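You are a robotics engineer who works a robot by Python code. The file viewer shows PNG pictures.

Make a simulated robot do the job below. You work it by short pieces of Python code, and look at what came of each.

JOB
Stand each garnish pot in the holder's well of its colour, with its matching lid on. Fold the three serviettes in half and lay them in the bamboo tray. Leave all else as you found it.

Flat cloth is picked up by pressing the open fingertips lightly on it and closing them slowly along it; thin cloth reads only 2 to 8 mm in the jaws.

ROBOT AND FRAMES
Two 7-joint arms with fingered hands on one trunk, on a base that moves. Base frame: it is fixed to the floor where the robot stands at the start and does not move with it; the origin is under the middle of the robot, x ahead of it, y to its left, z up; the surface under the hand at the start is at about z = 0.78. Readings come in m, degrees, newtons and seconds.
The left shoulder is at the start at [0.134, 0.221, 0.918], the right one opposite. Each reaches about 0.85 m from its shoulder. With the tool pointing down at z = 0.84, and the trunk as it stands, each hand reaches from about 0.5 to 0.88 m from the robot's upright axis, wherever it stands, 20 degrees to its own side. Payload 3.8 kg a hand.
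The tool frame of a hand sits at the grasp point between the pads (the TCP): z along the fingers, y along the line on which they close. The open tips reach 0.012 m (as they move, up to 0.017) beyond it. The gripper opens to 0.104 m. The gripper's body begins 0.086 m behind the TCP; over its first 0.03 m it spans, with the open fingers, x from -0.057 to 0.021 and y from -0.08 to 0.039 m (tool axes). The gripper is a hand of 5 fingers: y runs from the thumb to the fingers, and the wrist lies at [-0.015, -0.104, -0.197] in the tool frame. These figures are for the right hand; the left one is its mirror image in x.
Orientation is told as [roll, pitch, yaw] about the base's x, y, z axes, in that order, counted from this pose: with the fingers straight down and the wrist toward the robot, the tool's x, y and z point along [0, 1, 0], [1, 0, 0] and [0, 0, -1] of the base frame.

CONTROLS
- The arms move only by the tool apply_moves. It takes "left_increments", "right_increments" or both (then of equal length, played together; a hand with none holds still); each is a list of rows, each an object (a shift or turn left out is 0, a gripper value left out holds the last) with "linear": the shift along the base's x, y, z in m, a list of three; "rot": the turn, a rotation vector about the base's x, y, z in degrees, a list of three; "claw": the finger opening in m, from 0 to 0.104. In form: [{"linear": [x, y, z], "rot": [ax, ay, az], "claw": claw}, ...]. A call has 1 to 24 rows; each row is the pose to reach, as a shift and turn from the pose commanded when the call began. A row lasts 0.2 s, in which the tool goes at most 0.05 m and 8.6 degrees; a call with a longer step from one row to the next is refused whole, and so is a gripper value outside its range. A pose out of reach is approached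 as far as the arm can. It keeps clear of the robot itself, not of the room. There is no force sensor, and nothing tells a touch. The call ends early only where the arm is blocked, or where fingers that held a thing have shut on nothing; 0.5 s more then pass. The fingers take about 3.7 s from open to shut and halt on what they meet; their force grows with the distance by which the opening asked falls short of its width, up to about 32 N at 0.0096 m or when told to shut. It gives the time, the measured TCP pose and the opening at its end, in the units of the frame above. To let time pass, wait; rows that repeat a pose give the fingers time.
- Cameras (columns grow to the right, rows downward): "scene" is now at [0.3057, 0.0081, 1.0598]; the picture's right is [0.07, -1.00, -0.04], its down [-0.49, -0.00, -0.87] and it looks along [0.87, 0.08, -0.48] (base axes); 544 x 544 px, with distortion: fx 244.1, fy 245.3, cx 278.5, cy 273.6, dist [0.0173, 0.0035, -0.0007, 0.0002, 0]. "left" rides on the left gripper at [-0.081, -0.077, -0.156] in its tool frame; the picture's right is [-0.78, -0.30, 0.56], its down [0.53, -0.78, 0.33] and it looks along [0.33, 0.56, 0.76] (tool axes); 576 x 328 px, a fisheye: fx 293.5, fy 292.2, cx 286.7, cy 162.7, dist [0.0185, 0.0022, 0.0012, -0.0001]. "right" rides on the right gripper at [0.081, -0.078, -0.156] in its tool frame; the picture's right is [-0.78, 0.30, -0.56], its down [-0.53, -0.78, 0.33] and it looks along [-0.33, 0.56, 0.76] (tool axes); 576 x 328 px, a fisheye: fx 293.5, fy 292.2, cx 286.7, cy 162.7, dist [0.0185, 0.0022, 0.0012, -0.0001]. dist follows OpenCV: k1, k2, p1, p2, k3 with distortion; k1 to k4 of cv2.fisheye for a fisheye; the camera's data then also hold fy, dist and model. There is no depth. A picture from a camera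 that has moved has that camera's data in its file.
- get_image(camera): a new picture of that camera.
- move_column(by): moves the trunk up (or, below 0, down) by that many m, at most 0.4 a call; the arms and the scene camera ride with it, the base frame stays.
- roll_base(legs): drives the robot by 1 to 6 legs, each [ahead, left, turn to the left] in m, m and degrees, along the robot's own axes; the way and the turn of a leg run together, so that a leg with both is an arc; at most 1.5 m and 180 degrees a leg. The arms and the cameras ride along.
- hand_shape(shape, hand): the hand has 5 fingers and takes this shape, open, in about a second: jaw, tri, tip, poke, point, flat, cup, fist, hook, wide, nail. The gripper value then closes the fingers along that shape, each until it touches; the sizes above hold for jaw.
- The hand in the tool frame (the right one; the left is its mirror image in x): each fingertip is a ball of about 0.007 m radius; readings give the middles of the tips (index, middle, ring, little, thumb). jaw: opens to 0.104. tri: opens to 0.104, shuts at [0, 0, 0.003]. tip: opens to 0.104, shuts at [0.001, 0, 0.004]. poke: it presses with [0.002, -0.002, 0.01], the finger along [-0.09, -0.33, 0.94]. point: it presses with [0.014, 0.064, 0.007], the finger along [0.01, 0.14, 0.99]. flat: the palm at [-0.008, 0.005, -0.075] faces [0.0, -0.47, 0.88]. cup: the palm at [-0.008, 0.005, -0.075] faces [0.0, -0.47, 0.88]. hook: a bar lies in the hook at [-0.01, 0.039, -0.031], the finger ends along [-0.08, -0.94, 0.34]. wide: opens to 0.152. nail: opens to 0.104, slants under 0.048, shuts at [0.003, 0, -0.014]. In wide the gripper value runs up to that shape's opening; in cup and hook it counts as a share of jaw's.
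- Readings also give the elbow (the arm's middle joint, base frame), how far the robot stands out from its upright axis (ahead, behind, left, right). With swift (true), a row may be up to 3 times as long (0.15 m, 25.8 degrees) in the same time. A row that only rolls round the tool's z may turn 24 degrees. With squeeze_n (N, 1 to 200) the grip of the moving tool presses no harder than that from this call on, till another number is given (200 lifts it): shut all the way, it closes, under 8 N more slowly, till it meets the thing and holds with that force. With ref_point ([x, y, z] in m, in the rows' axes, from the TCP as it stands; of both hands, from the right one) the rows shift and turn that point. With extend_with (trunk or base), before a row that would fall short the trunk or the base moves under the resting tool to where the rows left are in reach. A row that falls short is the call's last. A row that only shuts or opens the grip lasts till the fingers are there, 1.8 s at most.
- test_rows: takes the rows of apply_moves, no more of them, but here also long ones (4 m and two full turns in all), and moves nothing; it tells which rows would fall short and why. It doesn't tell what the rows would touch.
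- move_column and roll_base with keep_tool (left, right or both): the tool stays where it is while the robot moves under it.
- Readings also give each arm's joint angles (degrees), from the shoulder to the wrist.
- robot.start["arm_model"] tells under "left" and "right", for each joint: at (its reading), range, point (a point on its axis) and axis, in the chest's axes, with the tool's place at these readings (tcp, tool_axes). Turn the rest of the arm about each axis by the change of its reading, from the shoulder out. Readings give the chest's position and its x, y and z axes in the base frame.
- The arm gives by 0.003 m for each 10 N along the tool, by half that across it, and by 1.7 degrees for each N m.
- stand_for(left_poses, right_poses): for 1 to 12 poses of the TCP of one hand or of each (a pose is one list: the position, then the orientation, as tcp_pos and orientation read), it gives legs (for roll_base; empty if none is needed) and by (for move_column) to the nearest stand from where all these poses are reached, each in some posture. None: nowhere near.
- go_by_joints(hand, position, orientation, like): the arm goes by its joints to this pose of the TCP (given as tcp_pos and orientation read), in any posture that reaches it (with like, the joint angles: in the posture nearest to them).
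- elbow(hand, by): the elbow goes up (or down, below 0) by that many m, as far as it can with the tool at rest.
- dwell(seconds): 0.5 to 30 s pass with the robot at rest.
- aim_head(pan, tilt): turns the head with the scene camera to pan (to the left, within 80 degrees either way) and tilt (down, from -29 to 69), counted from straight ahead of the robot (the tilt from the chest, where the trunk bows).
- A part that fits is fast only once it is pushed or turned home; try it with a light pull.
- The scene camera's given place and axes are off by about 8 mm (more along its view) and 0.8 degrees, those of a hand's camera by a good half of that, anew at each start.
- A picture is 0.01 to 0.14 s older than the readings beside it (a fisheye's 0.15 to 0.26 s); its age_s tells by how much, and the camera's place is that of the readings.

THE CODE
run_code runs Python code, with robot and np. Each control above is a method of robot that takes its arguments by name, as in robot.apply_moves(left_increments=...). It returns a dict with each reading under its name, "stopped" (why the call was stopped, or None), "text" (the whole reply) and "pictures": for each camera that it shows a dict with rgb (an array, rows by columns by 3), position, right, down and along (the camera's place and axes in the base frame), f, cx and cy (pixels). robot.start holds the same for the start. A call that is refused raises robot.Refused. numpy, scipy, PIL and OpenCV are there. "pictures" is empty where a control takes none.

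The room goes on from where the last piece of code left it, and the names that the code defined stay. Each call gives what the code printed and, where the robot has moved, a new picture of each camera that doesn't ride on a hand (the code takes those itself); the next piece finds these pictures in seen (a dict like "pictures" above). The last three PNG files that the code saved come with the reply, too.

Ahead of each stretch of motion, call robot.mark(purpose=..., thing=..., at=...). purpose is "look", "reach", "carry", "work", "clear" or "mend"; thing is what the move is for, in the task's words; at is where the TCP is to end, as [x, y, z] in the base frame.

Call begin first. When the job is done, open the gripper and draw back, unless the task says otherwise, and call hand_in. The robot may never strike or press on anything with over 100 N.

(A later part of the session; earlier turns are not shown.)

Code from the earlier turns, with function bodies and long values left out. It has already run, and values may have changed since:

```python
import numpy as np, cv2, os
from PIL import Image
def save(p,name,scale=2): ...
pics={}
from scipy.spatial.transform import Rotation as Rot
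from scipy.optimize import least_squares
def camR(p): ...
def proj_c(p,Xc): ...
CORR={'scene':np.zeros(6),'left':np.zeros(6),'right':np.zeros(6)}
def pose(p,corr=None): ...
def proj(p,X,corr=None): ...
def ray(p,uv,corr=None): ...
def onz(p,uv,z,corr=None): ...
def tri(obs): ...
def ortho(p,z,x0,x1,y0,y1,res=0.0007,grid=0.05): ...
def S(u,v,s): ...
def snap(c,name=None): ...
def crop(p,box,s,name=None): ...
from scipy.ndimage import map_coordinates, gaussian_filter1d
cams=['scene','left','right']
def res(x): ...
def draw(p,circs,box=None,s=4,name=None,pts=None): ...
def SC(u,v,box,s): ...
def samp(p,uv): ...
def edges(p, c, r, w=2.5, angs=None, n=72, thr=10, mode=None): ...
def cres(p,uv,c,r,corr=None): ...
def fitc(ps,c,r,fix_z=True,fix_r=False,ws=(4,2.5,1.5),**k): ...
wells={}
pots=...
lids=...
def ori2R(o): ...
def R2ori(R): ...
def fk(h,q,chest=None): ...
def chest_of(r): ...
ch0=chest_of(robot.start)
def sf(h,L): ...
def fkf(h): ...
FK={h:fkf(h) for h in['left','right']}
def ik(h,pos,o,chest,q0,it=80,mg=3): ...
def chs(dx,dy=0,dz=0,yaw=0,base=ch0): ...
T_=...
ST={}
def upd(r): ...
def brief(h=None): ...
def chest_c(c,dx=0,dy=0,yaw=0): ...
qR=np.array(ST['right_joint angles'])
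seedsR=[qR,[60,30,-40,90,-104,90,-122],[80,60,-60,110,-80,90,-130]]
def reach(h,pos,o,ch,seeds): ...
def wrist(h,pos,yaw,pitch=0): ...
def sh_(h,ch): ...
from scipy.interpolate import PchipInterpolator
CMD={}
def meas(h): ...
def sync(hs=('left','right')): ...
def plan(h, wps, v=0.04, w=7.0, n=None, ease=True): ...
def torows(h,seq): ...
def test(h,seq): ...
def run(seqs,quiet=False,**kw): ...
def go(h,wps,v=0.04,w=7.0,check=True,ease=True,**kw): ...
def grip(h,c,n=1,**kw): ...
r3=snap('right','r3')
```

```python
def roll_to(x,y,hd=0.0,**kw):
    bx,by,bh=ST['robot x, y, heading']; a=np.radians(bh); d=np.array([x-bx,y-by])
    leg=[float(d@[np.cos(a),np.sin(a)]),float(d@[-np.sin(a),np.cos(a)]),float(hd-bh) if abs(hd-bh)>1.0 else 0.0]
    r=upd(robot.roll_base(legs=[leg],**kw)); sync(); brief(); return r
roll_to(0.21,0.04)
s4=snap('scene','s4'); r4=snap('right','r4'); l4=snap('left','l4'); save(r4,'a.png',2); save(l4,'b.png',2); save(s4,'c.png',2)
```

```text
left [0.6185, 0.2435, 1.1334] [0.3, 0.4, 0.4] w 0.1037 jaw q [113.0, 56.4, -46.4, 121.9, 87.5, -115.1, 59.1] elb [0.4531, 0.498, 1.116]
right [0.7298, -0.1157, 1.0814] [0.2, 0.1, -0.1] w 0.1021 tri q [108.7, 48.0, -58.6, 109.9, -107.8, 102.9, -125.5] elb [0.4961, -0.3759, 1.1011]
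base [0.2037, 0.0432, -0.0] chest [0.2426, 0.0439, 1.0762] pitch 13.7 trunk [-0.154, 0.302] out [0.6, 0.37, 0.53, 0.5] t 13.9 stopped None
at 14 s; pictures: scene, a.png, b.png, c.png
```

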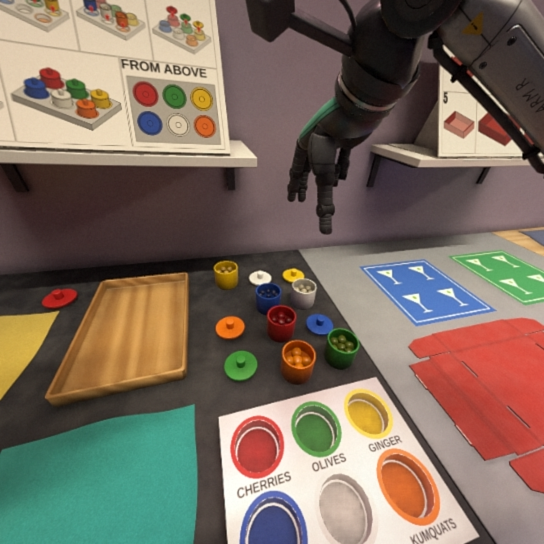

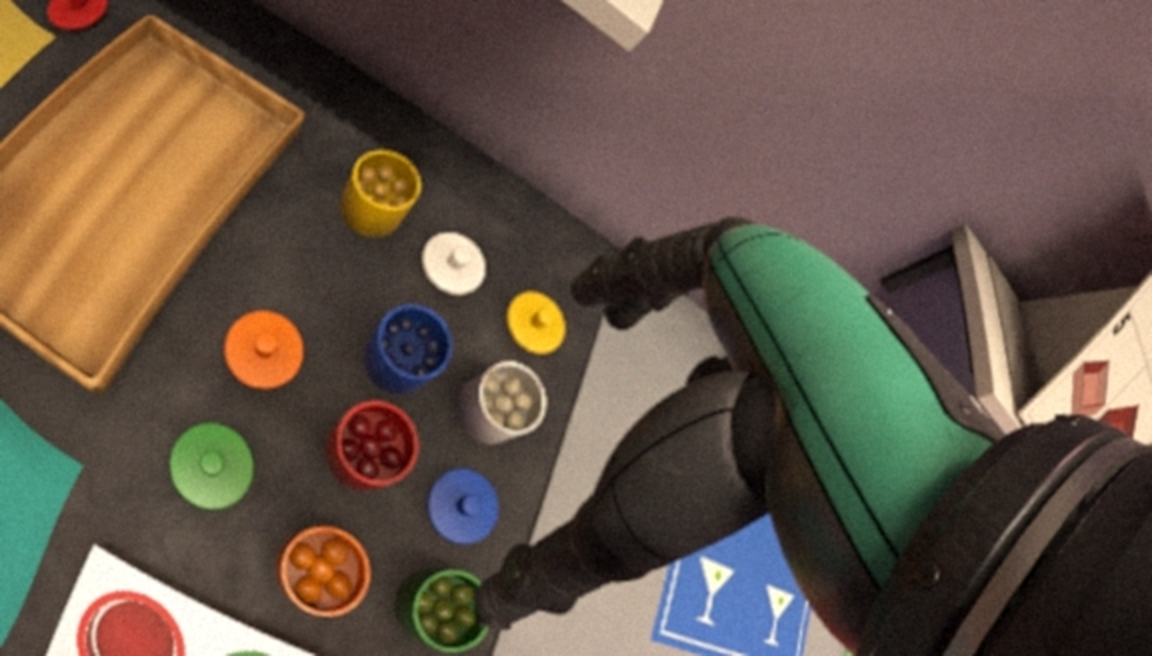

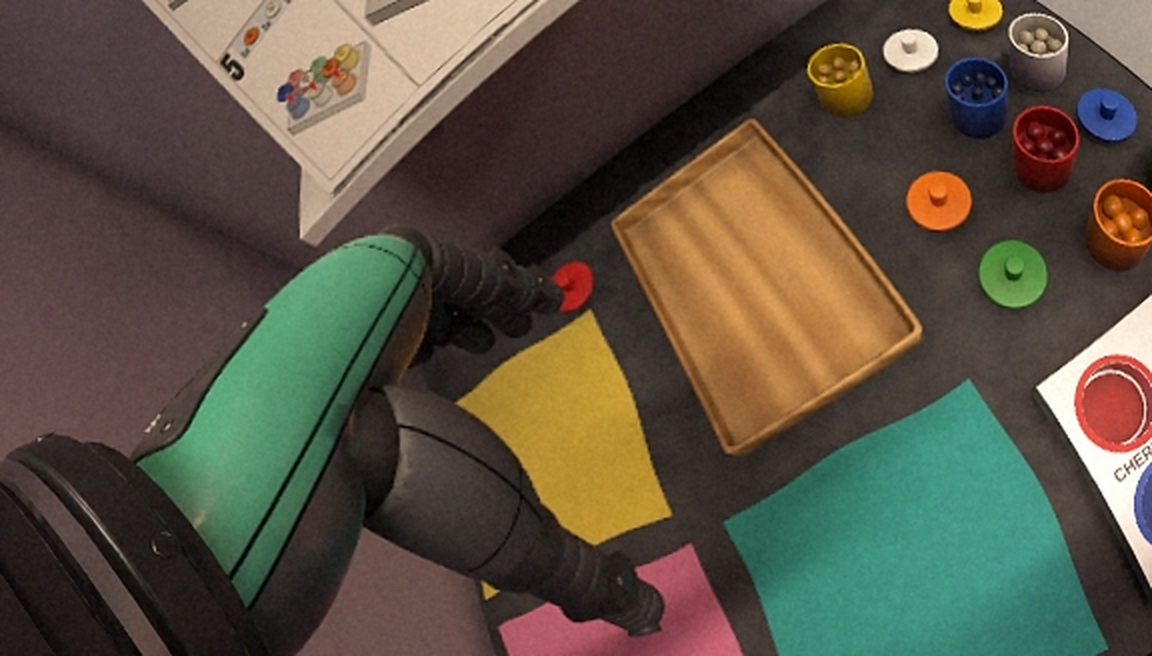

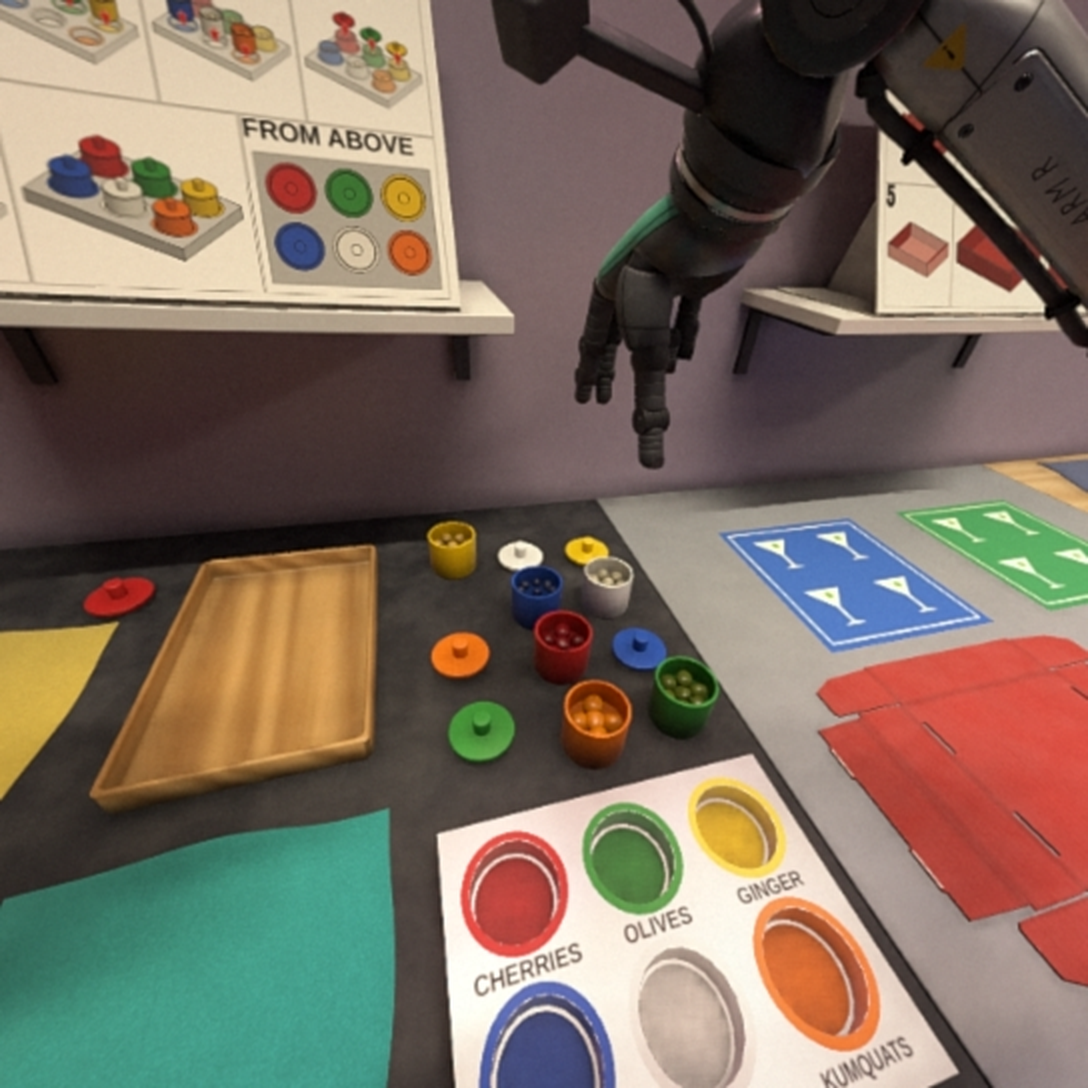

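```python
def edges(p,c,r,w=2.5,angs=None,n=72,thr=6,mode=None,ax=None,mask=None):
    a=np.linspace(0,2*np.pi,n,endpoint=False) if angs is None else np.radians(angs)
    c=np.array(c,float); A=np.eye(3) if ax is None else ax
    f=lambda a,rr: proj(p,c+rr*np.c_[np.cos(a),np.sin(a),0*a]@A.T)
    u=f(a,r); t=f(a+0.01,r)-u; t/=np.linalg.norm(t,axis=1)[:,None]; nn=np.c_[t[:,1],-t[:,0]]
    sg=np.sign(((f(a,r*1.02)-u)*nn).sum(1)); nn*=sg[:,None]
    ss=np.arange(-w-3,w+3.01,0.2); H,W=p['rgb'].shape[:2]
    ok=(u[:,0]>4)&(u[:,0]<W-5)&(u[:,1]>4)&(u[:,1]<H-5)
    if mask is not None: ok&=~mask[np.clip(u[:,1].astype(int),0,H-1),np.clip(u[:,0].astype(int),0,W-1)]
    u,t,nn=u[ok],t[ok],nn[ok]
    if len(u)==0: return np.zeros((0,2))
    pr=np.mean([samp(p,(u[:,None]+ss[None,:,None]*nn[:,None]+k*t[:,None]).reshape(-1,2)).reshape(len(u),len(ss),3) for k in(-0.8,0,0.8)],0)
    if isinstance(mode,str) and mode=='ridge': m=-gaussian_filter1d(pr.sum(2)/2,4.5,axis=1,order=2)/0.04
    else:
        g=gaussian_filter1d(pr,2.5,axis=1,order=1)/0.2
        m=np.linalg.norm(g,axis=2) if mode is None else g@np.array(mode,float)
    out=[]
    for i in range(len(u)):
        m2=m[i,15:-15]; j=np.argmax(m2)
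        if j==0 or j==len(m2)-1 or m2[j]<thr: continue
        d=0.5*(m2[j-1]-m2[j+1])/(m2[j-1]-2*m2[j]+m2[j+1]); out.append(u[i]+(ss[j+15]+0.2*d)*nn[i])
    return np.array(out).reshape(-1,2)
COL={'red':[1,-.5,-.5],'green':[-.5,1,-.5],'blue':[-.7,-.3,1],'yellow':[.5,.5,-1],'orange':[1,0,-1],'white':[.5,.5,.5]}
def fit1(p,c,r,mode,ws=(5,3,1.6),fix_r=False,thr=4,**k):
    c=np.array(c,float); r0_=r
    for i,w in enumerate(ws):
        E=edges(p,c,r,w,mode=mode,thr=thr,**k)
        if len(E)<15: return None
        fr=fix_r or i==0
        so=least_squares(lambda x: cres(p,E,[x[0],x[1],c[2]],r0_ if fr else x[2]),np.r_[c[:2],r],x_scale=0.001,loss='cauchy',f_scale=1.0 if i==0 else 0.4)
        c=np.r_[so.x[:2],c[2]]; r=r0_ if fr else so.x[2]
    return c,r,int((np.abs(so.fun)<0.7).sum()),E
wells['yellow']=np.array([0.5615,-0.195,0.8036])
views=['scene0','left0','right0','s1','s2','s3','r3','s4','r4','l4','sD']
OB=[]
for vn in views:
    p=pics[vn]; line=vn+': '
    for kind,D,r,z in[('W',wells,0.0377,0.8036),('L',lids,0.0315,0.7865),('P',pots,0.0285,0.831)]:
        for n,c in D.items():
            if kind=='W' and n=='white': continue
            if kind=='L' and vn in('scene0','s1','s2') : continue
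            c=np.r_[c[:2],z]; u=proj(p,c)[0]
            if not(0<u[0]<p['rgb'].shape[1] and 0<u[1]<p['rgb'].shape[0]): continue
            o=fit1(p,c,r,'ridge' if kind=='P' else -np.array(COL[n]))
            if o and o[2]>=50 and abs(o[1]-r)<0.002:
                OB.append((vn,kind+n,proj(p,o[0])[0],o[1],z)); line+='%s%s(%.1f %.1f r%.1f n%d) '%(kind,n[0],(o[0][0]-c[0])*1e3,(o[0][1]-c[1])*1e3,o[1]*1e3,o[2])
    print(line)
```

```text
scene0: Wr(1.0 0.1 r37.8 n72) Wg(-0.8 0.3 r37.7 n72) Wy(-0.5 0.3 r37.8 n72) Wb(1.7 -0.1 r37.6 n72) Po(3.1 0.0 r28.6 n71) Pr(2.0 0.5 r29.0 n70) Pw(0.6 1.1 r28.4 n71) Pg(3.4 -0.2 r29.6 n68) Py(-3.2 0.4 r28.3 n72) 
left0: Wr(1.5 0.4 r37.8 n72) Wg(-0.0 0.4 r37.9 n72) Wy(0.4 0.4 r38.0 n58) Wb(2.3 -0.1 r37.7 n72) Lg(1.7 1.0 r31.2 n72) Lo(1.8 1.4 r31.4 n64) Lr(1.6 4.9 r31.4 n59) 
right0: Wr(-0.3 -0.1 r38.0 n72) Wg(-2.9 -0.4 r37.8 n72) Wy(-3.0 -1.3 r37.9 n72) Wb(-0.4 0.4 r37.8 n72) Lg(0.7 -0.2 r31.6 n71) Lo(1.2 -0.6 r32.2 n72) Lb(0.3 -1.8 r31.9 n58) Lw(-1.1 -2.1 r31.9 n51) Po(1.1 -1.1 r29.1 n72) Pr(0.4 -1.1 r29.1 n72) Pb(0.8 -1.0 r29.2 n51) Pw(-0.5 -1.5 r28.9 n72) Pg(0.2 -1.0 r29.1 n55) 
s1: Wr(1.1 -0.1 r37.8 n72) Wg(-0.5 0.1 r37.8 n72) Wy(-0.0 0.0 r38.0 n72) Wb(1.7 -0.2 r37.7 n72) Wo(-0.1 0.1 r37.9 n72) Po(3.7 0.0 r28.6 n72) Pr(2.4 0.5 r28.9 n69) Pb(3.5 2.0 r29.9 n59) Pw(1.2 1.1 r28.4 n72) Pg(4.1 -0.5 r29.7 n68) Py(-2.6 0.2 r28.3 n72) 
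s2: Wr(0.2 -0.4 r37.6 n72) Wg(-1.5 0.5 r37.5 n72) Wy(-1.0 1.2 r37.8 n72) Wb(1.7 -0.4 r37.4 n72) Wo(-0.1 1.1 r37.7 n72) Po(0.7 0.7 r28.0 n72) Pr(-2.3 1.3 r28.4 n72) Pb(-1.3 3.2 r29.8 n63) Pw(-5.9 3.6 r28.0 n72) Pg(0.4 2.3 r29.0 n64) Py(-11.4 -0.1 r27.8 n70) 
s3: Wr(1.3 -0.3 r38.1 n72) Wg(-0.4 -0.2 r38.0 n72) Wy(0.0 -0.0 r38.2 n72) Wb(1.9 -0.4 r37.7 n72) Wo(0.1 -0.1 r38.0 n72) Lg(1.1 0.3 r31.4 n72) Lo(0.8 0.6 r31.7 n67) Lb(2.2 -0.5 r32.4 n54) Lr(0.8 2.7 r31.6 n63) Po(3.3 -0.2 r28.3 n72) Pr(2.1 0.5 r28.6 n69) Pw(0.8 1.4 r28.5 n67) Pg(2.5 1.7 r29.0 n69) Py(-3.9 0.1 r28.0 n71) 
r3: Wr(-0.5 -0.6 r37.8 n72) Wg(-3.2 -0.8 r37.8 n72) Wy(-3.1 -1.5 r37.9 n72) Wb(-0.6 -0.2 r37.6 n72) Wo(-3.8 -0.8 r37.9 n72) Lg(-0.2 -0.9 r31.6 n72) Lo(0.1 -1.2 r32.2 n72) Lb(0.0 -2.0 r31.6 n72) Lw(-3.5 -2.3 r32.3 n72) Ly(-4.1 -1.8 r31.9 n62) Po(0.2 -1.3 r29.0 n72) Pr(-0.6 -1.3 r28.9 n72) Pb(-0.8 -1.1 r29.0 n60) Pw(-1.9 -1.4 r28.9 n70) Pg(-0.7 -0.8 r28.9 n70) Py(-3.8 -2.4 r28.7 n72) 
s4: Wr(0.2 0.3 r37.8 n72) Wg(-1.4 0.5 r37.7 n72) Wy(-1.0 0.4 r37.8 n72) Wo(-1.0 0.6 r37.8 n72) Lg(0.2 0.9 r31.4 n72) Lo(0.6 1.1 r31.4 n72) Lb(1.3 0.9 r31.3 n72) Lw(-2.5 1.3 r31.7 n72) Ly(-2.5 2.2 r31.2 n60) Lr(0.4 3.8 r31.5 n61) Po(1.4 0.4 r28.8 n72) Pr(-0.3 1.0 r29.0 n72) Pb(-0.3 1.3 r29.1 n58) Pw(-0.8 1.6 r28.5 n72) Pg(0.9 1.6 r28.8 n62) Py(-4.1 0.7 r28.3 n69) 
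r4: Lg(-3.0 0.9 r31.6 n72) Lo(-2.2 0.6 r31.6 n72) Lb(-3.2 -0.5 r31.8 n72) Lw(-5.6 -0.7 r32.0 n72) Ly(-7.1 -0.1 r32.0 n72) Po(-3.2 0.2 r29.0 n72) Pr(-4.0 0.3 r29.0 n72) Pb(-3.8 0.2 r29.0 n72) Pw(-5.1 0.0 r29.0 n72) Pg(-4.7 0.7 r29.1 n51) Py(-5.6 -0.6 r28.9 n72) 
l4: Wr(-0.4 -3.3 r38.0 n50) Lg(0.2 -3.1 r31.4 n72) Lo(1.1 -3.3 r31.5 n72) Lb(1.4 -5.5 r31.4 n72) Lw(-1.4 -4.6 r31.7 n72) Lr(2.4 1.3 r31.5 n57) Pr(-0.2 -4.3 r29.1 n71) Pb(0.1 -4.2 r29.3 n72) Pw(-0.7 -4.7 r29.0 n72) Py(-2.4 -4.3 r29.0 n72) 
sD: Wb(1.6 -0.4 r37.7 n72)
at 14 s; pictures: none, as the robot has not moved
```

```python
def BA(OB,extra=(),verbose=True):
    vs=sorted({o[0] for o in OB}); fs=sorted({o[1] for o in OB}); kinds=sorted({f[0] for f in fs})
    z0={f[0]:[o[4] for o in OB if o[1][0]==f[0]][0] for f in fs}
    def unp(x):
        C={c:x[6*i:6*i+6] for i,c in enumerate(cams)}; k=18
        Z={kk:x[k+i] for i,kk in enumerate(kinds)}; k+=len(kinds)
        Rr={kk:x[k+i] for i,kk in enumerate(kinds)}; k+=len(kinds)
        F={f:np.r_[x[k+2*i:k+2*i+2],Z[f[0]]] for i,f in enumerate(fs)}; k+=2*len(fs)
        V={v:x[k+6*i:k+6*i+6] for i,v in enumerate(vs)}
        return C,Z,Rr,F,V
    byv={v:[o for o in OB if o[0]==v] for v in vs}
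    def res(x):
        C,Z,Rr,F,V=unp(x); out=[]
        for v in vs:
            p=pics[v]; co=C[p['cam']]+V[v]; X=np.array([F[o[1]] for o in byv[v]])
            out.append(((proj(p,X,co)-np.array([o[2] for o in byv[v]]))/0.25).ravel())
            t=pose(p,co)[1]; t0=p['t_fit']
            out.append(np.array([(o[3]*(t[2]-Z[o[1][0]])/(t0[2]-o[4])-Rr[o[1][0]])/0.0004 for o in byv[v]]))
            out.append(V[v]/np.r_[[0.0012]*3,[np.radians(.12)]*3])
        out.append(C['scene']/np.r_[.005,.005,.008,[np.radians(.5)]*3])
        for c in cams[1:]: out.append(C[c]/np.r_[.003,.003,.004,[np.radians(.3)]*3])
        for p,Xt,uv in extra: out.append((proj(p,Xt,C[p['cam']])[0]-uv)/1.0)
        return np.concatenate(out)
    for v in vs: pics[v].setdefault('t_fit',pose(pics[v])[1])
    x0=np.r_[np.concatenate([CORR[c] for c in cams]),[z0[k] for k in kinds],[np.mean([o[3] for o in OB if o[1][0]==k]) for k in kinds],np.concatenate([[onz(pics[o[0]],o[2],o[4])[:2] for o in OB if o[1]==f][0] for f in fs]),np.zeros(6*len(vs))]
    so=least_squares(res,x0,x_scale=0.001,loss='soft_l1',max_nfev=25); C,Z,Rr,F,V=unp(so.x)
    sd=np.sqrt(np.diag(np.linalg.inv(so.jac.T@so.jac)))
    if verbose:
        for c in cams: print(c,C[c][:3]*1e3,np.degrees(C[c][3:]))
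        print(Z,Rr,sd[18:21],'rms',np.sqrt(np.mean(so.fun**2)))
        for v in vs: print(v,np.round(V[v][:3]*1e3,1),np.round(np.degrees(V[v][3:]),2))
    return C,Z,Rr,F,V
C,Z,Rr,F,V=BA(OB)
for f in F: print(f,F[f])
for c in cams: CORR[c]=C[c].copy()
def tips_world(h):
    p,R=meas(h); return p+np.array(ST[h+'_fingertips'])@R.T
def drawtips(p,h,box,s,name=None,im=None):
    if im is None: im=np.array(crop(p,box,s))
    R,t=pose(p)
    for X in tips_world(h):
        u=proj(p,X)[0]; rr=0.007/np.linalg.norm(X-t)*p['f']*s; q=(u+0.5-np.array(box[:2]))*s-0.5
        cv2.circle(im,(int(round(q[0])),int(round(q[1]))),int(round(rr)),(0,255,255),1)
    if name: Image.fromarray(im).save(name)
    return im
a=drawtips(r4,'right',(210,100,400,328),4); b=drawtips(l4,'left',(180,100,370,328),4); c=drawtips(s4,'right',(270,140,365,254),8)
Image.fromarray(np.hstack([a,b,c])).save('a.png')
```

```text
scene [-1.4139  2.0547  8.9148] [-0.2589  0.1191 -0.1487]
left [-0.536  -1.8474 -0.2694] [ 0.0027 -0.35   -0.2101]
right [-0.7393  2.0086 -0.8922] [ 0.1451 -0.0811 -0.1476]
{'L': np.float64(0.7889361021735168), 'P': np.float64(0.8339378873745218), 'W': np.float64(0.8053199792095165)} {'L': np.float64(0.03134264884758555), 'P': np.float64(0.028501450339140463), 'W': np.float64(0.03758933506013279)} [0.0028 0.0027 0.0027] rms 0.5331062970255751
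l4 [ 0.2 -0.1  1.1] [-0.11 -0.1  -0.03]
left0 [-0.2 -0.2 -1.2] [0.11 0.04 0.  ]
r3 [-0.3  0.3 -0.2] [ 0.02 -0.04  0.05]
r4 [0.2 0.1 0.4] [ 0.01  0.04 -0.05]
right0 [ 0.  -0.2 -0.3] [-0.01 -0.01 -0.02]
s1 [-0.  -0.1  0.3] [-0.04 -0.01  0.01]
s2 [ 0.2  0.3 -2.2] [0.09 0.   0.04]
s3 [-0.1  0.6  0.5] [-0.02  0.   -0.  ]
s4 [ 0.5 -0.2  0.7] [-0.07  0.04 -0.02]
sD [-1.  -0.1 -0.1] [ 0.01 -0.03 -0.03]
scene0 [ 0.1 -0.4  0. ] [ 0.02  0.   -0.01]
Lblue [ 0.7639 -0.1968  0.7889]
Lgreen [ 0.6952 -0.0078  0.7889]
Lorange [0.793  0.0035 0.7889]
Lred [0.9574 0.3777 0.7889]
Lwhite [ 0.96   -0.0952  0.7889]
Lyellow [ 0.9563 -0.1928  0.7889]
Pblue [ 0.8482 -0.093   0.8339]
Pgreen [ 0.6781 -0.2037  0.8339]
Porange [ 0.6659 -0.109   0.8339]
Pred [ 0.7639 -0.1032  0.8339]
Pwhite [ 0.8512 -0.1841  0.8339]
Pyellow [ 0.9602 -0.0026  0.8339]
Wblue [ 0.4648 -0.0167  0.8053]
Wgreen [ 0.557  -0.1038  0.8053]
Worange [ 0.4697 -0.1959  0.8053]
Wred [ 0.5547 -0.0142  0.8053]
Wyellow [ 0.5595 -0.1935  0.8053]
at 14 s; pictures: none, as the robot has not moved
```

View /workdir/runs/start0/a.png

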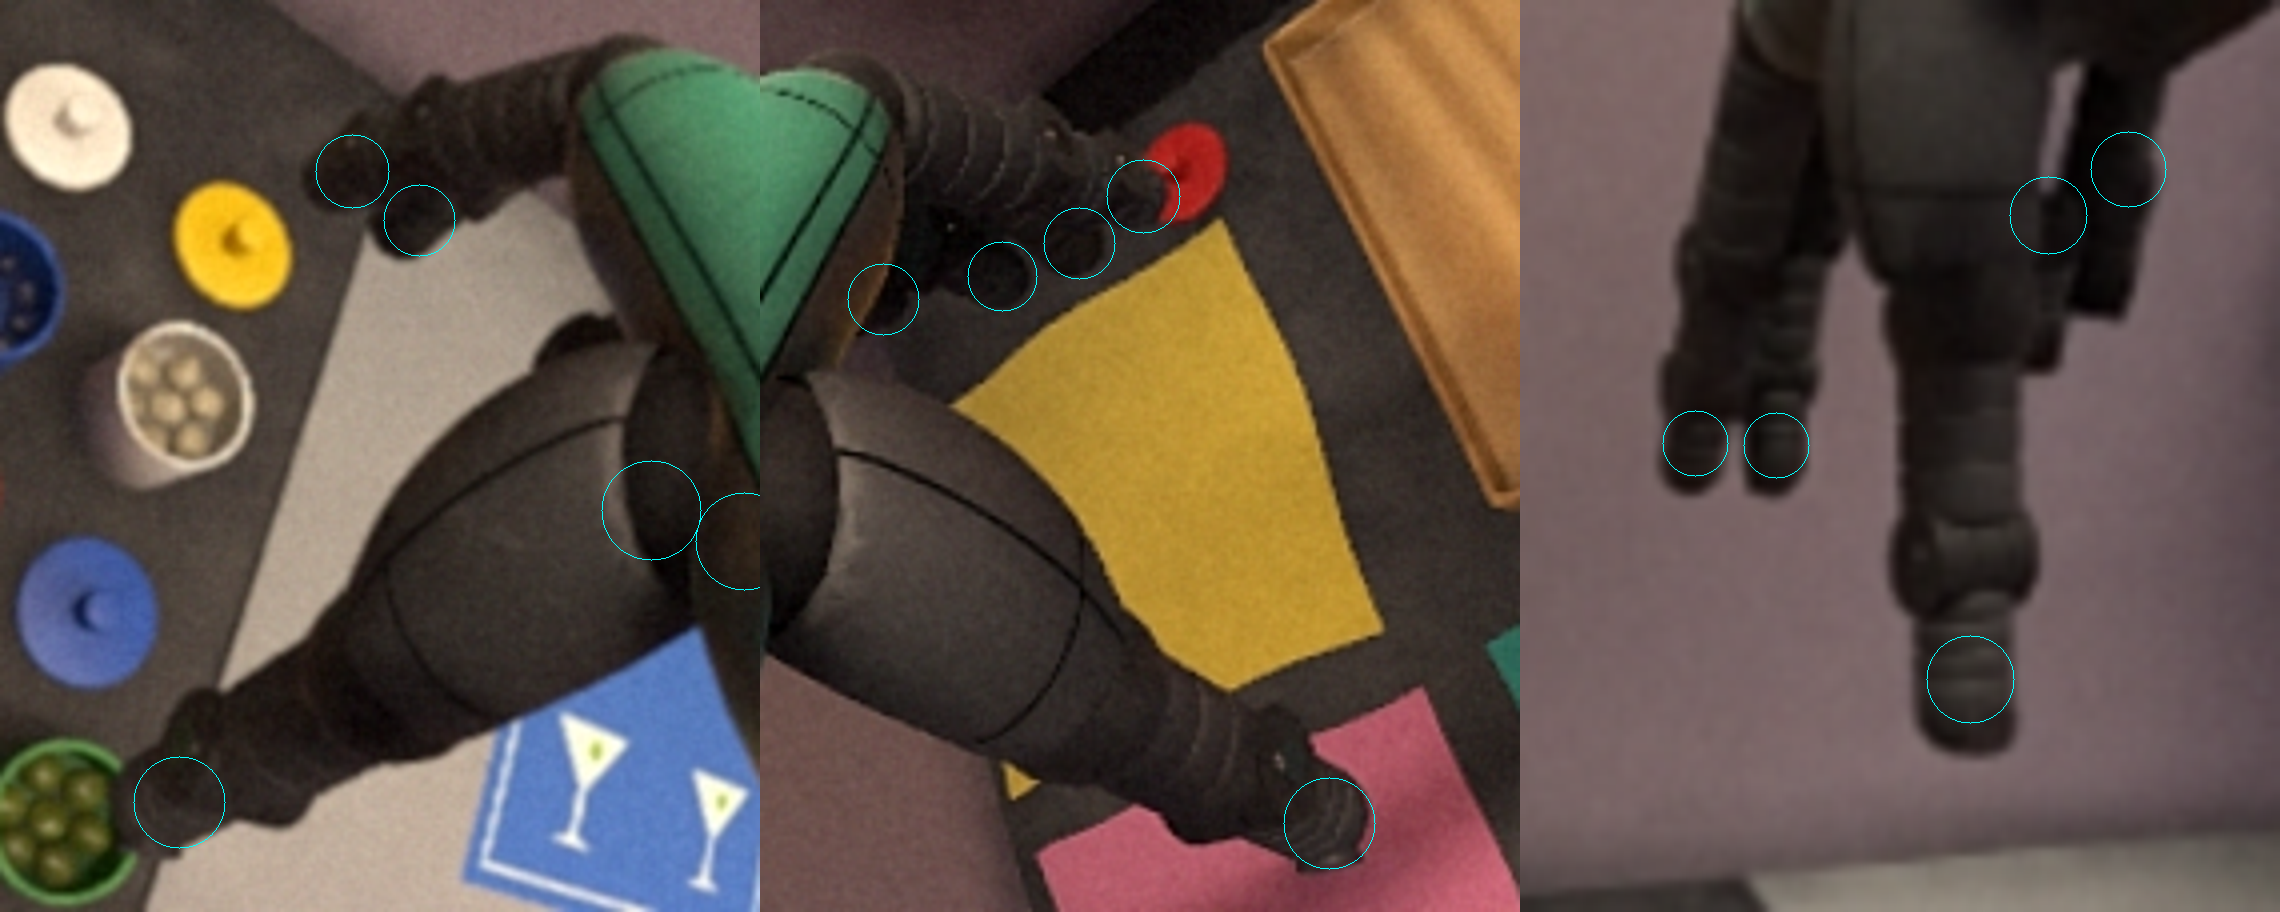

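```python
for n in pots: pots[n]=F['P'+n].copy()
for n in lids: lids[n]=F['L'+n].copy()
for n in wells:
    if 'W'+n in F: wells[n]=F['W'+n].copy()
wells['white']=(wells['blue']+wells['orange'])/2
ZR,ZL,ZW=Z['P'],Z['L'],Z['W']; RP,RL,RW=0.0287,0.0315,0.0377
robot.mark(purpose="reach", thing="yellow garnish pot", at=[0.960,-0.003,0.822])
go('right',[([0.83,-0.04,0.92],[0,-6,6],None),([0.945,-0.004,0.858],[0,-9,10],0.094,0.03)])
r5=snap('right','r5'); s5=snap('scene','s5')
o=fit1(r5,pots['yellow'],RP,'ridge'); print(o[:3], o[0]-pots['yellow'])
draw(r5,[(o[0],o[1]),(o[0]-[0,0,0.053],0.03),(lids['white'],RL),(pots['blue'],RP),(lids['orange'],RL)],None,2,'a.png'); save(s5,'b.png',2)
```

```text
right [0.9456, -0.0035, 0.8578] [0.0, -8.8, 10.0] w 0.0935 err mm [ 0.6  0.5 -0.2] q [92.1, 20.4, -75.7, 66.4, -132.6, 58.0, -138.4] elb [0.5632, -0.25, 1.017] trunk -0.154 t 16.6
(array([ 0.9646, -0.0022,  0.8339]), np.float64(0.028919428719590863), 63) [0.0044 0.0005 0.    ]
at 17 s; pictures: scene, a.png, b.png
```

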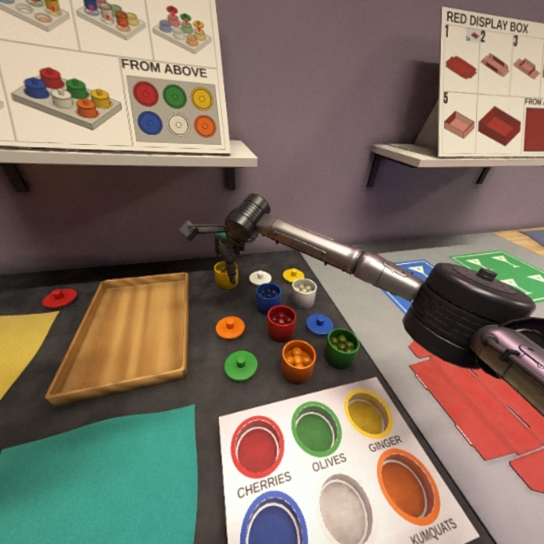

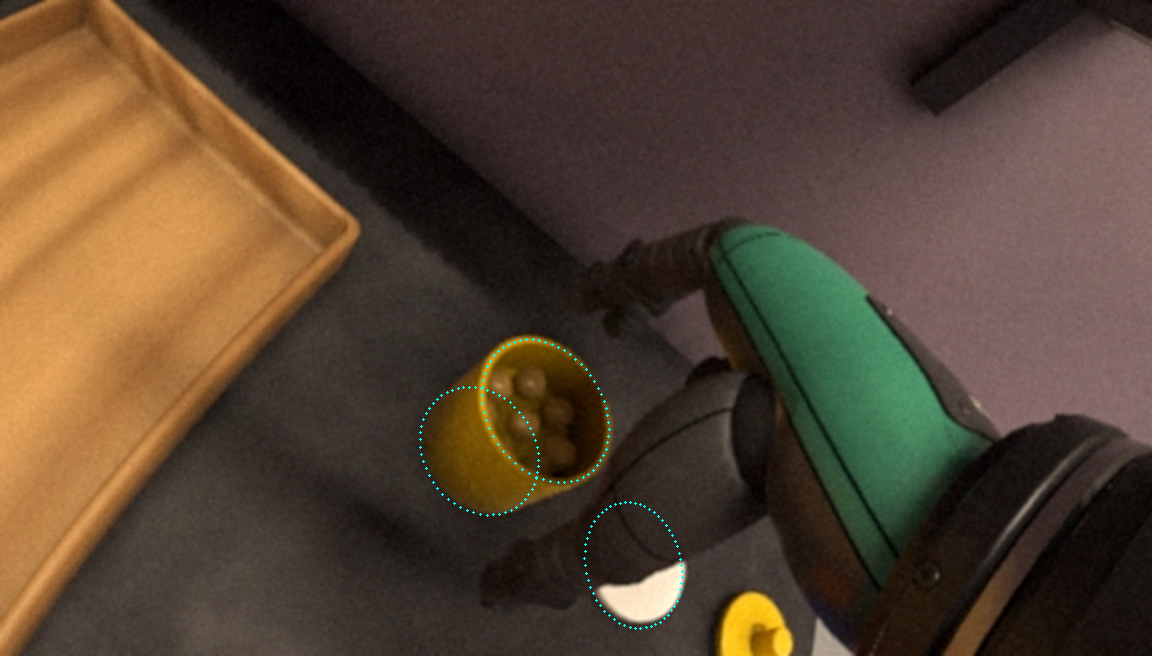

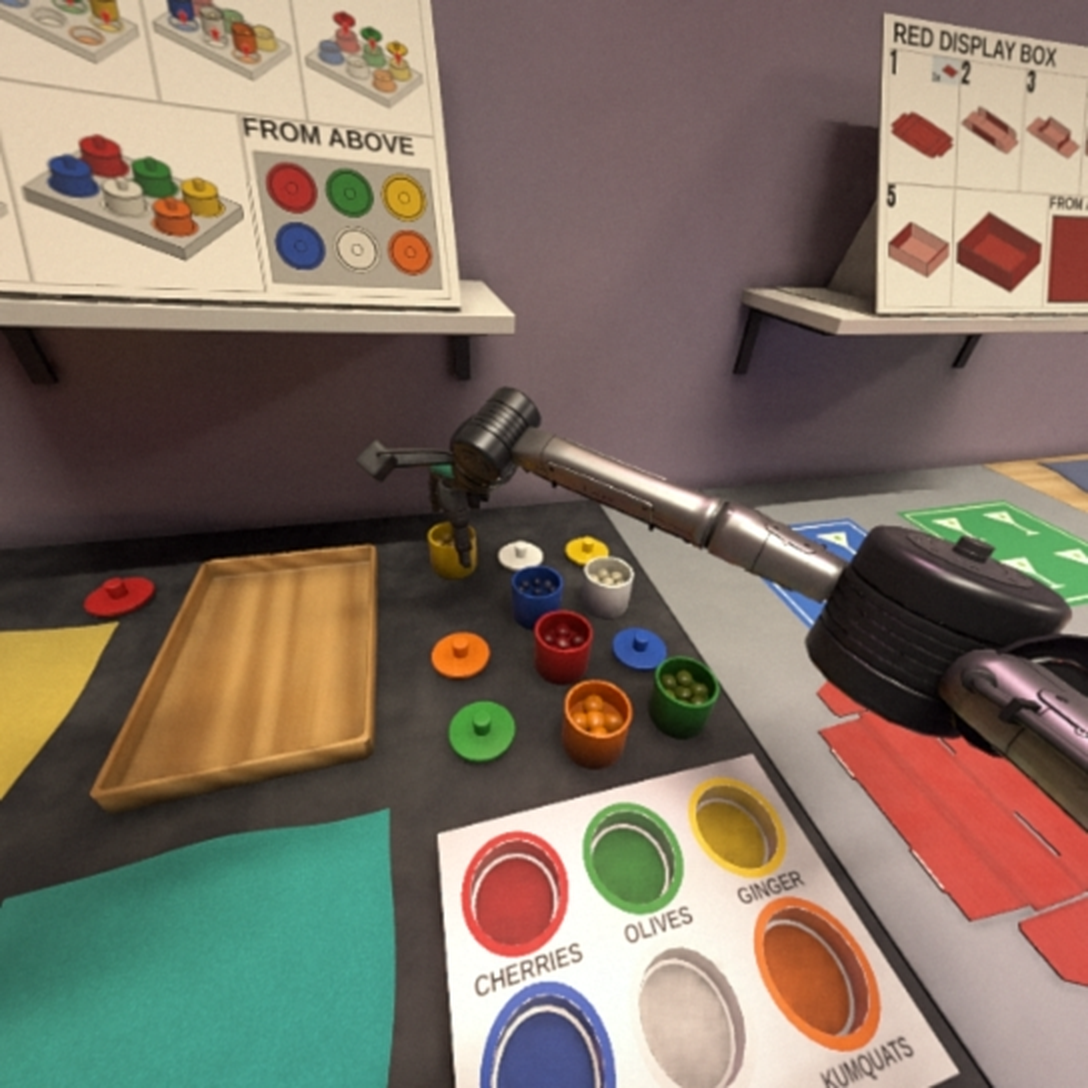

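```python
g=np.array([0.9635,-0.0024,0.822])
go('right',[(g+[-0.003,0,0.020],[0,-3,10],0.090,0.015),(g,[0,0,10],0.080,0.012)])
r6=snap('right','r6'); o=fit1(r6,np.r_[g[:2],ZR],RP,'ridge'); print(o[:3])
grip('right',0.0,squeeze_n=10); print(ST['right_fingertips'])
r7=snap('right','r7'); o2=fit1(r7,np.r_[g[:2],ZR],RP,'ridge'); print(o2[:3])
a=draw(r6,[(o[0],o[1]),(o[0]-[0,0,0.053],0.03)],(200,100,400,328),4); b=draw(r7,[(o2[0],o2[1]),(o2[0]-[0,0,0.053],0.03)],(200,100,400,328),4); b=drawtips(r7,'right',(200,100,400,328),4,im=b)
Image.fromarray(np.hstack([a,b])).save('a.png')
```

```text
right [0.9633, -0.0018, 0.8218] [0.1, 0.2, 10.2] w 0.0808 err mm [-0.2  0.6 -0.2] q [93.2, 8.2, -74.8, 42.3, -122.8, 57.6, -153.0] elb [0.572, -0.189, 1.0211] trunk -0.154 t 18.0
(array([ 0.9623, -0.0016,  0.8339]), np.float64(0.028783567868688114), 36)
right [0.9635, -0.0021, 0.8216] [0.0, 0.1, 10.2] w 0.0522 err mm [ 0.   0.3 -0.4] q [93.2, 8.3, -74.9, 42.4, -122.8, 57.6, -152.9] elb [0.572, -0.189, 1.0211] trunk -0.154 t 19.9
[[0.0084, 0.0324, 0.0039], [-0.0093, 0.0339, 0.0046], [-0.0237, -0.0069, -0.0601], [-0.036, -0.0066, -0.0672], [0.0, -0.0366, 0.0028]]
(array([ 0.9628, -0.0018,  0.8339]), np.float64(0.02873720810495411), 37)
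at 20 s; pictures: scene, a.png
```

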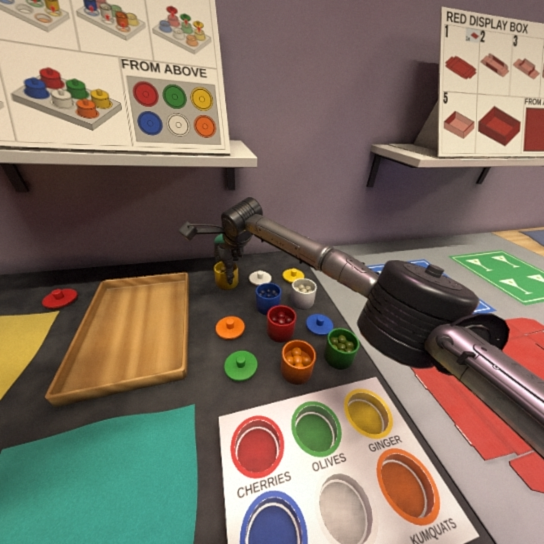

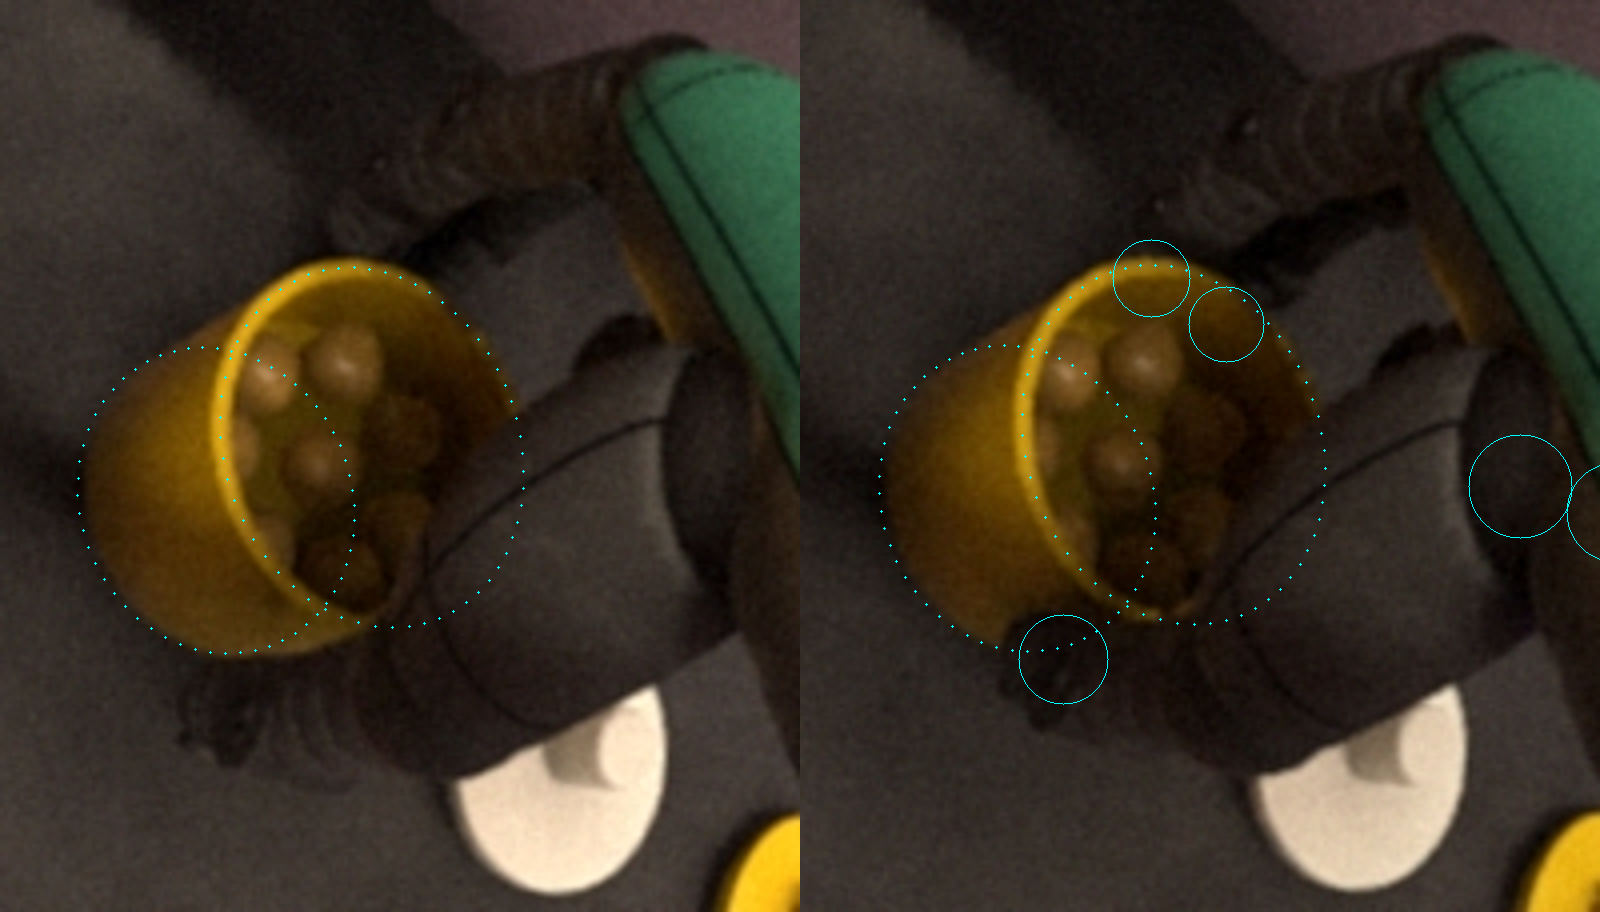

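```python
robot.mark(purpose="carry", thing="yellow garnish pot", at=[0.5595,-0.1935,0.828])
go('right',[(g+[-0.003,0,0.014],None,None,0.012),([0.90,-0.005,0.885],None,None,0.03),([0.80,-0.09,0.915],[0,0,18],None),([0.703,-0.174,0.905],[0,0,25],None)])
r8=snap('right','r8')
roll_to(ST['robot x, y, heading'][0]-0.143,ST['robot x, y, heading'][1]-0.02)
r9=snap('right','r9'); s9=snap('scene','s9'); save(r9,'a.png',2); save(s9,'b.png',2)
```

```text
right [0.7033, -0.1736, 0.9044] [-0.2, 0.1, 24.8] w 0.052 err mm [ 0.3  0.4 -0.6] q [85.4, 76.3, -63.6, 125.6, -104.2, 65.8, -154.1] elb [0.379, -0.4539, 1.0481] trunk -0.154 t 22.9
left [0.4782, 0.2227, 1.1326] [0.3, 0.5, 0.5] w 0.1037 jaw q [113.2, 56.3, -46.4, 121.8, 87.5, -115.2, 59.1] elb [0.3122, 0.4761, 1.1161]
right [0.5626, -0.1945, 0.9042] [-0.1, 0.2, 24.8] w 0.0512 tri q [85.4, 76.3, -63.6, 125.5, -104.1, 65.8, -154.1] elb [0.2379, -0.4749, 1.0479]
base [0.059, 0.0226, 0.5] chest [0.1027, 0.023, 1.0751] pitch 13.8 trunk [-0.153, 0.303] out [0.57, 0.36, 0.53, 0.57] t 24.9 stopped None
at 25 s; pictures: scene, a.png, b.png
```

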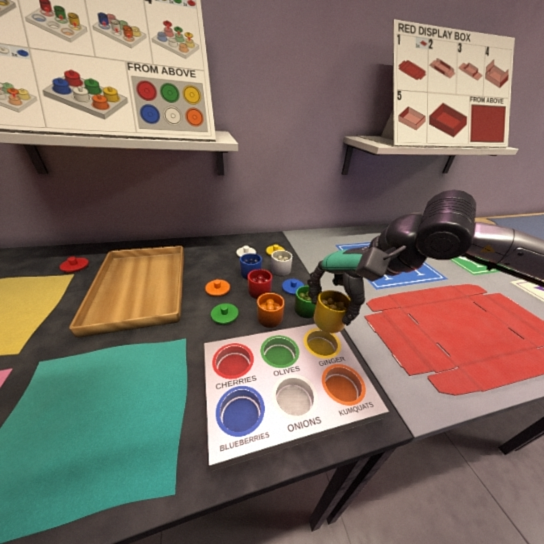

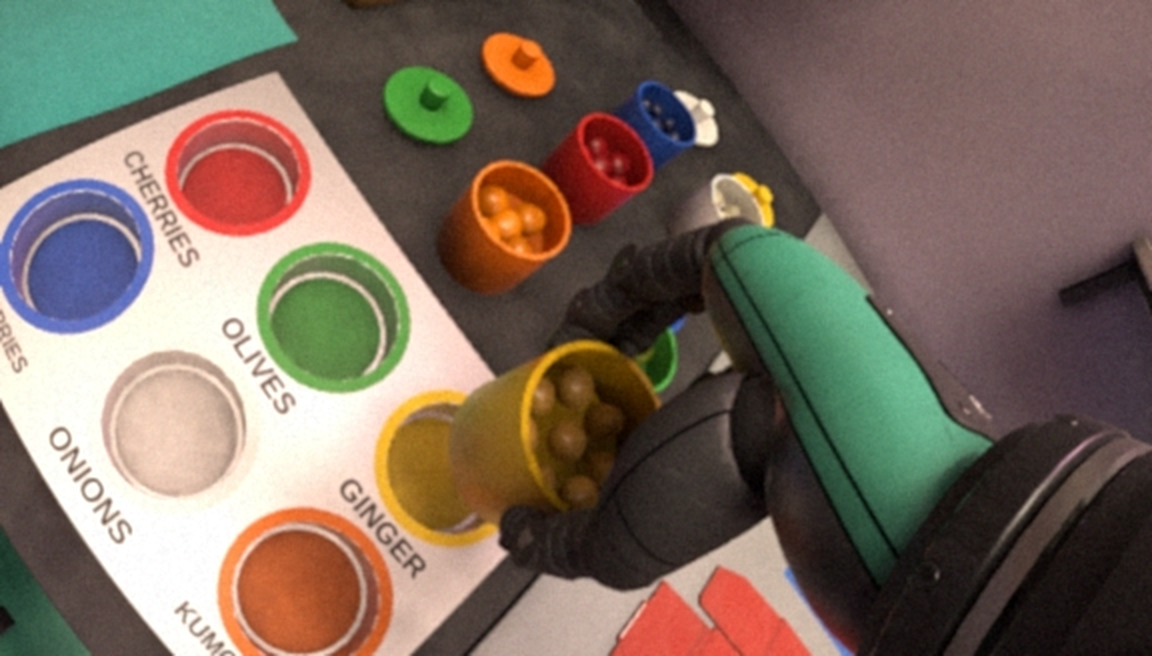

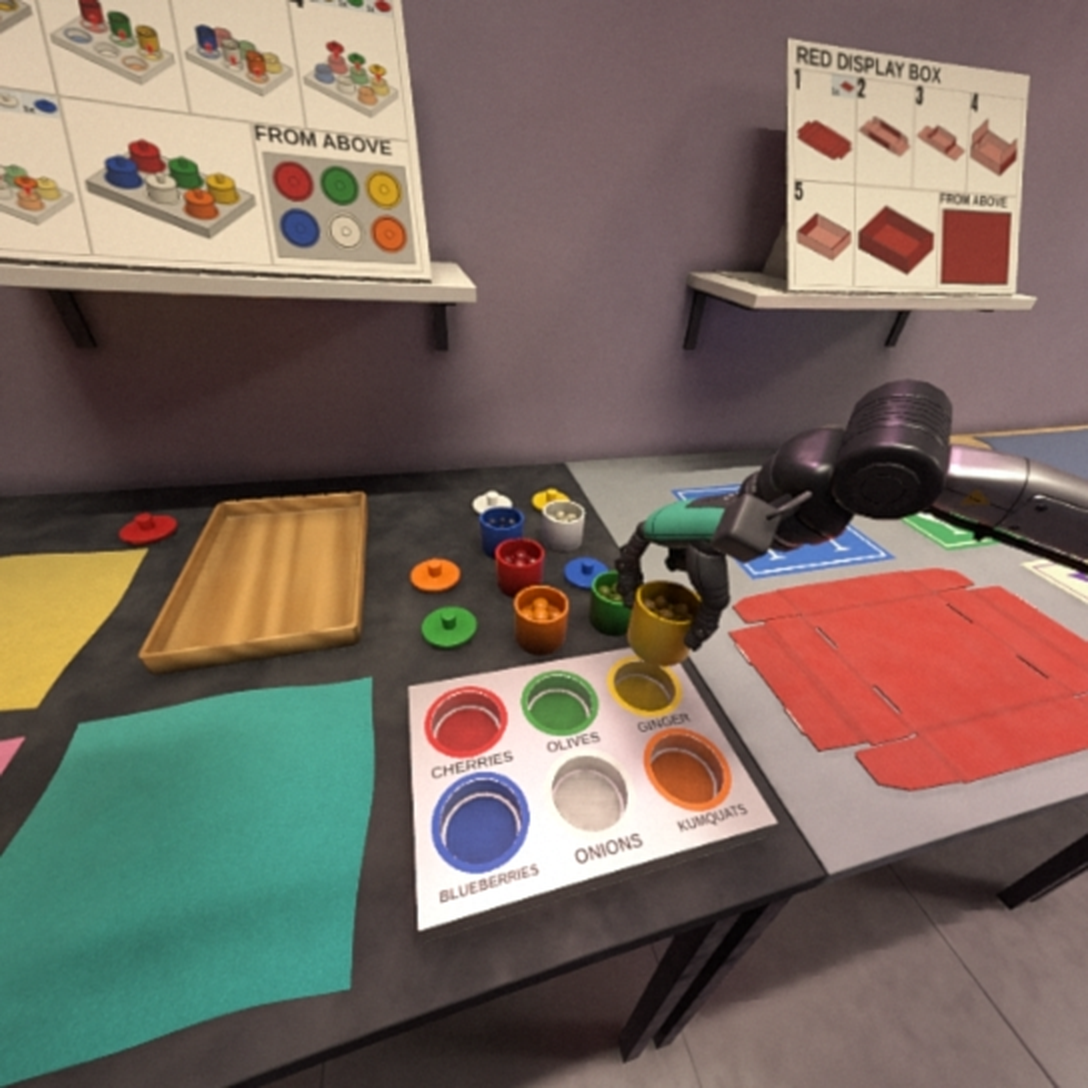

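```python
def axisA(tx,ty): return Rot.from_rotvec([tx,ty,0]).as_matrix()
def cyl_sil(p,c,A,r,H,n=40):
    # returns 3D points and tangents of the two side lines and of the visible part of the bottom edge
    t=pose(p)[1]; d=(t-c)@A; rho=np.hypot(d[0],d[1]); a0=np.arctan2(d[1],d[0]); da=np.arccos(min(1,r/rho))
    return a0,da
def drawcyl(p,c,A,box,s,r=0.03,H=0.053,im=None,col=(0,255,255)):
    if im is None: im=np.array(crop(p,box,s))
    a0,da=cyl_sil(p,c,A,r,H); a=np.linspace(0,2*np.pi,70); b=np.linspace(a0-da,a0+da,30); hs=np.linspace(0,H,12)
    L=[np.c_[r*np.cos(a),r*np.sin(a),0*a],np.c_[r*np.cos(b),r*np.sin(b),0*b-H]]+[np.c_[0*hs+r*np.cos(a0+k*da),0*hs+r*np.sin(a0+k*da),-hs] for k in(-1,1)]
    for u in (proj(p,c+np.vstack(L)@A.T)+0.5-np.array(box[:2]))*s-0.5: cv2.circle(im,(int(round(u[0])),int(round(u[1]))),1,col,-1)
    return im
p_,R_=meas('right')
off=np.array([-0.0006,0.0003,0.0123])
box=(205,150,345,290)
a=drawcyl(r7,np.array([0.9628,-0.0018,0.8339]),np.eye(3),box,5)
b=drawcyl(r8,np.array([0.7033,-0.1736,0.9044])+off,np.eye(3),box,5)
c=drawcyl(r9,p_+off,np.eye(3),box,5)
d=drawcyl(s9,p_+off,np.eye(3),(295,275,365,345),10); d=drawtips(s9,'right',(295,275,365,345),10,im=d)
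Image.fromarray(np.vstack([np.hstack([a,b]),np.hstack([c,d])])).save('a.png')
print(ST['right_fingertips'])
for p in(r9,s9):
    for n in wells:
        if n=='white': continue
        o=fit1(p,wells[n],RW,-np.array(COL[n]))
        if o: print(p['cam'],n,np.round((o[0]-wells[n])*1e3,1),round(o[1]*1e3,2),o[2])
```

```text
[[0.0092, 0.0311, 0.0042], [-0.0092, 0.0333, 0.0037], [-0.0246, -0.0049, -0.0652], [-0.0378, -0.0044, -0.0707], [0.0007, -0.0368, 0.0033]]
right red [ 0.6 -1.8  0. ] 37.21 72
right green [ 0.8 -1.   0. ] 37.02 72
right yellow [ 0.9 -0.5  0. ] 37.24 49
right blue [ 1.6 -1.6  0. ] 37.16 60
right orange [ 1.6 -0.6  0. ] 37.33 51
scene red [0.9 0.2 0. ] 37.8 72
scene green [1.1 0.1 0. ] 37.74 72
scene yellow [0.9 0.2 0. ] 38.02 64
scene blue [0.7 0.2 0. ] 37.62 72
scene orange [ 0.9 -0.   0. ] 37.73 72
at 25 s; pictures: a.png
```

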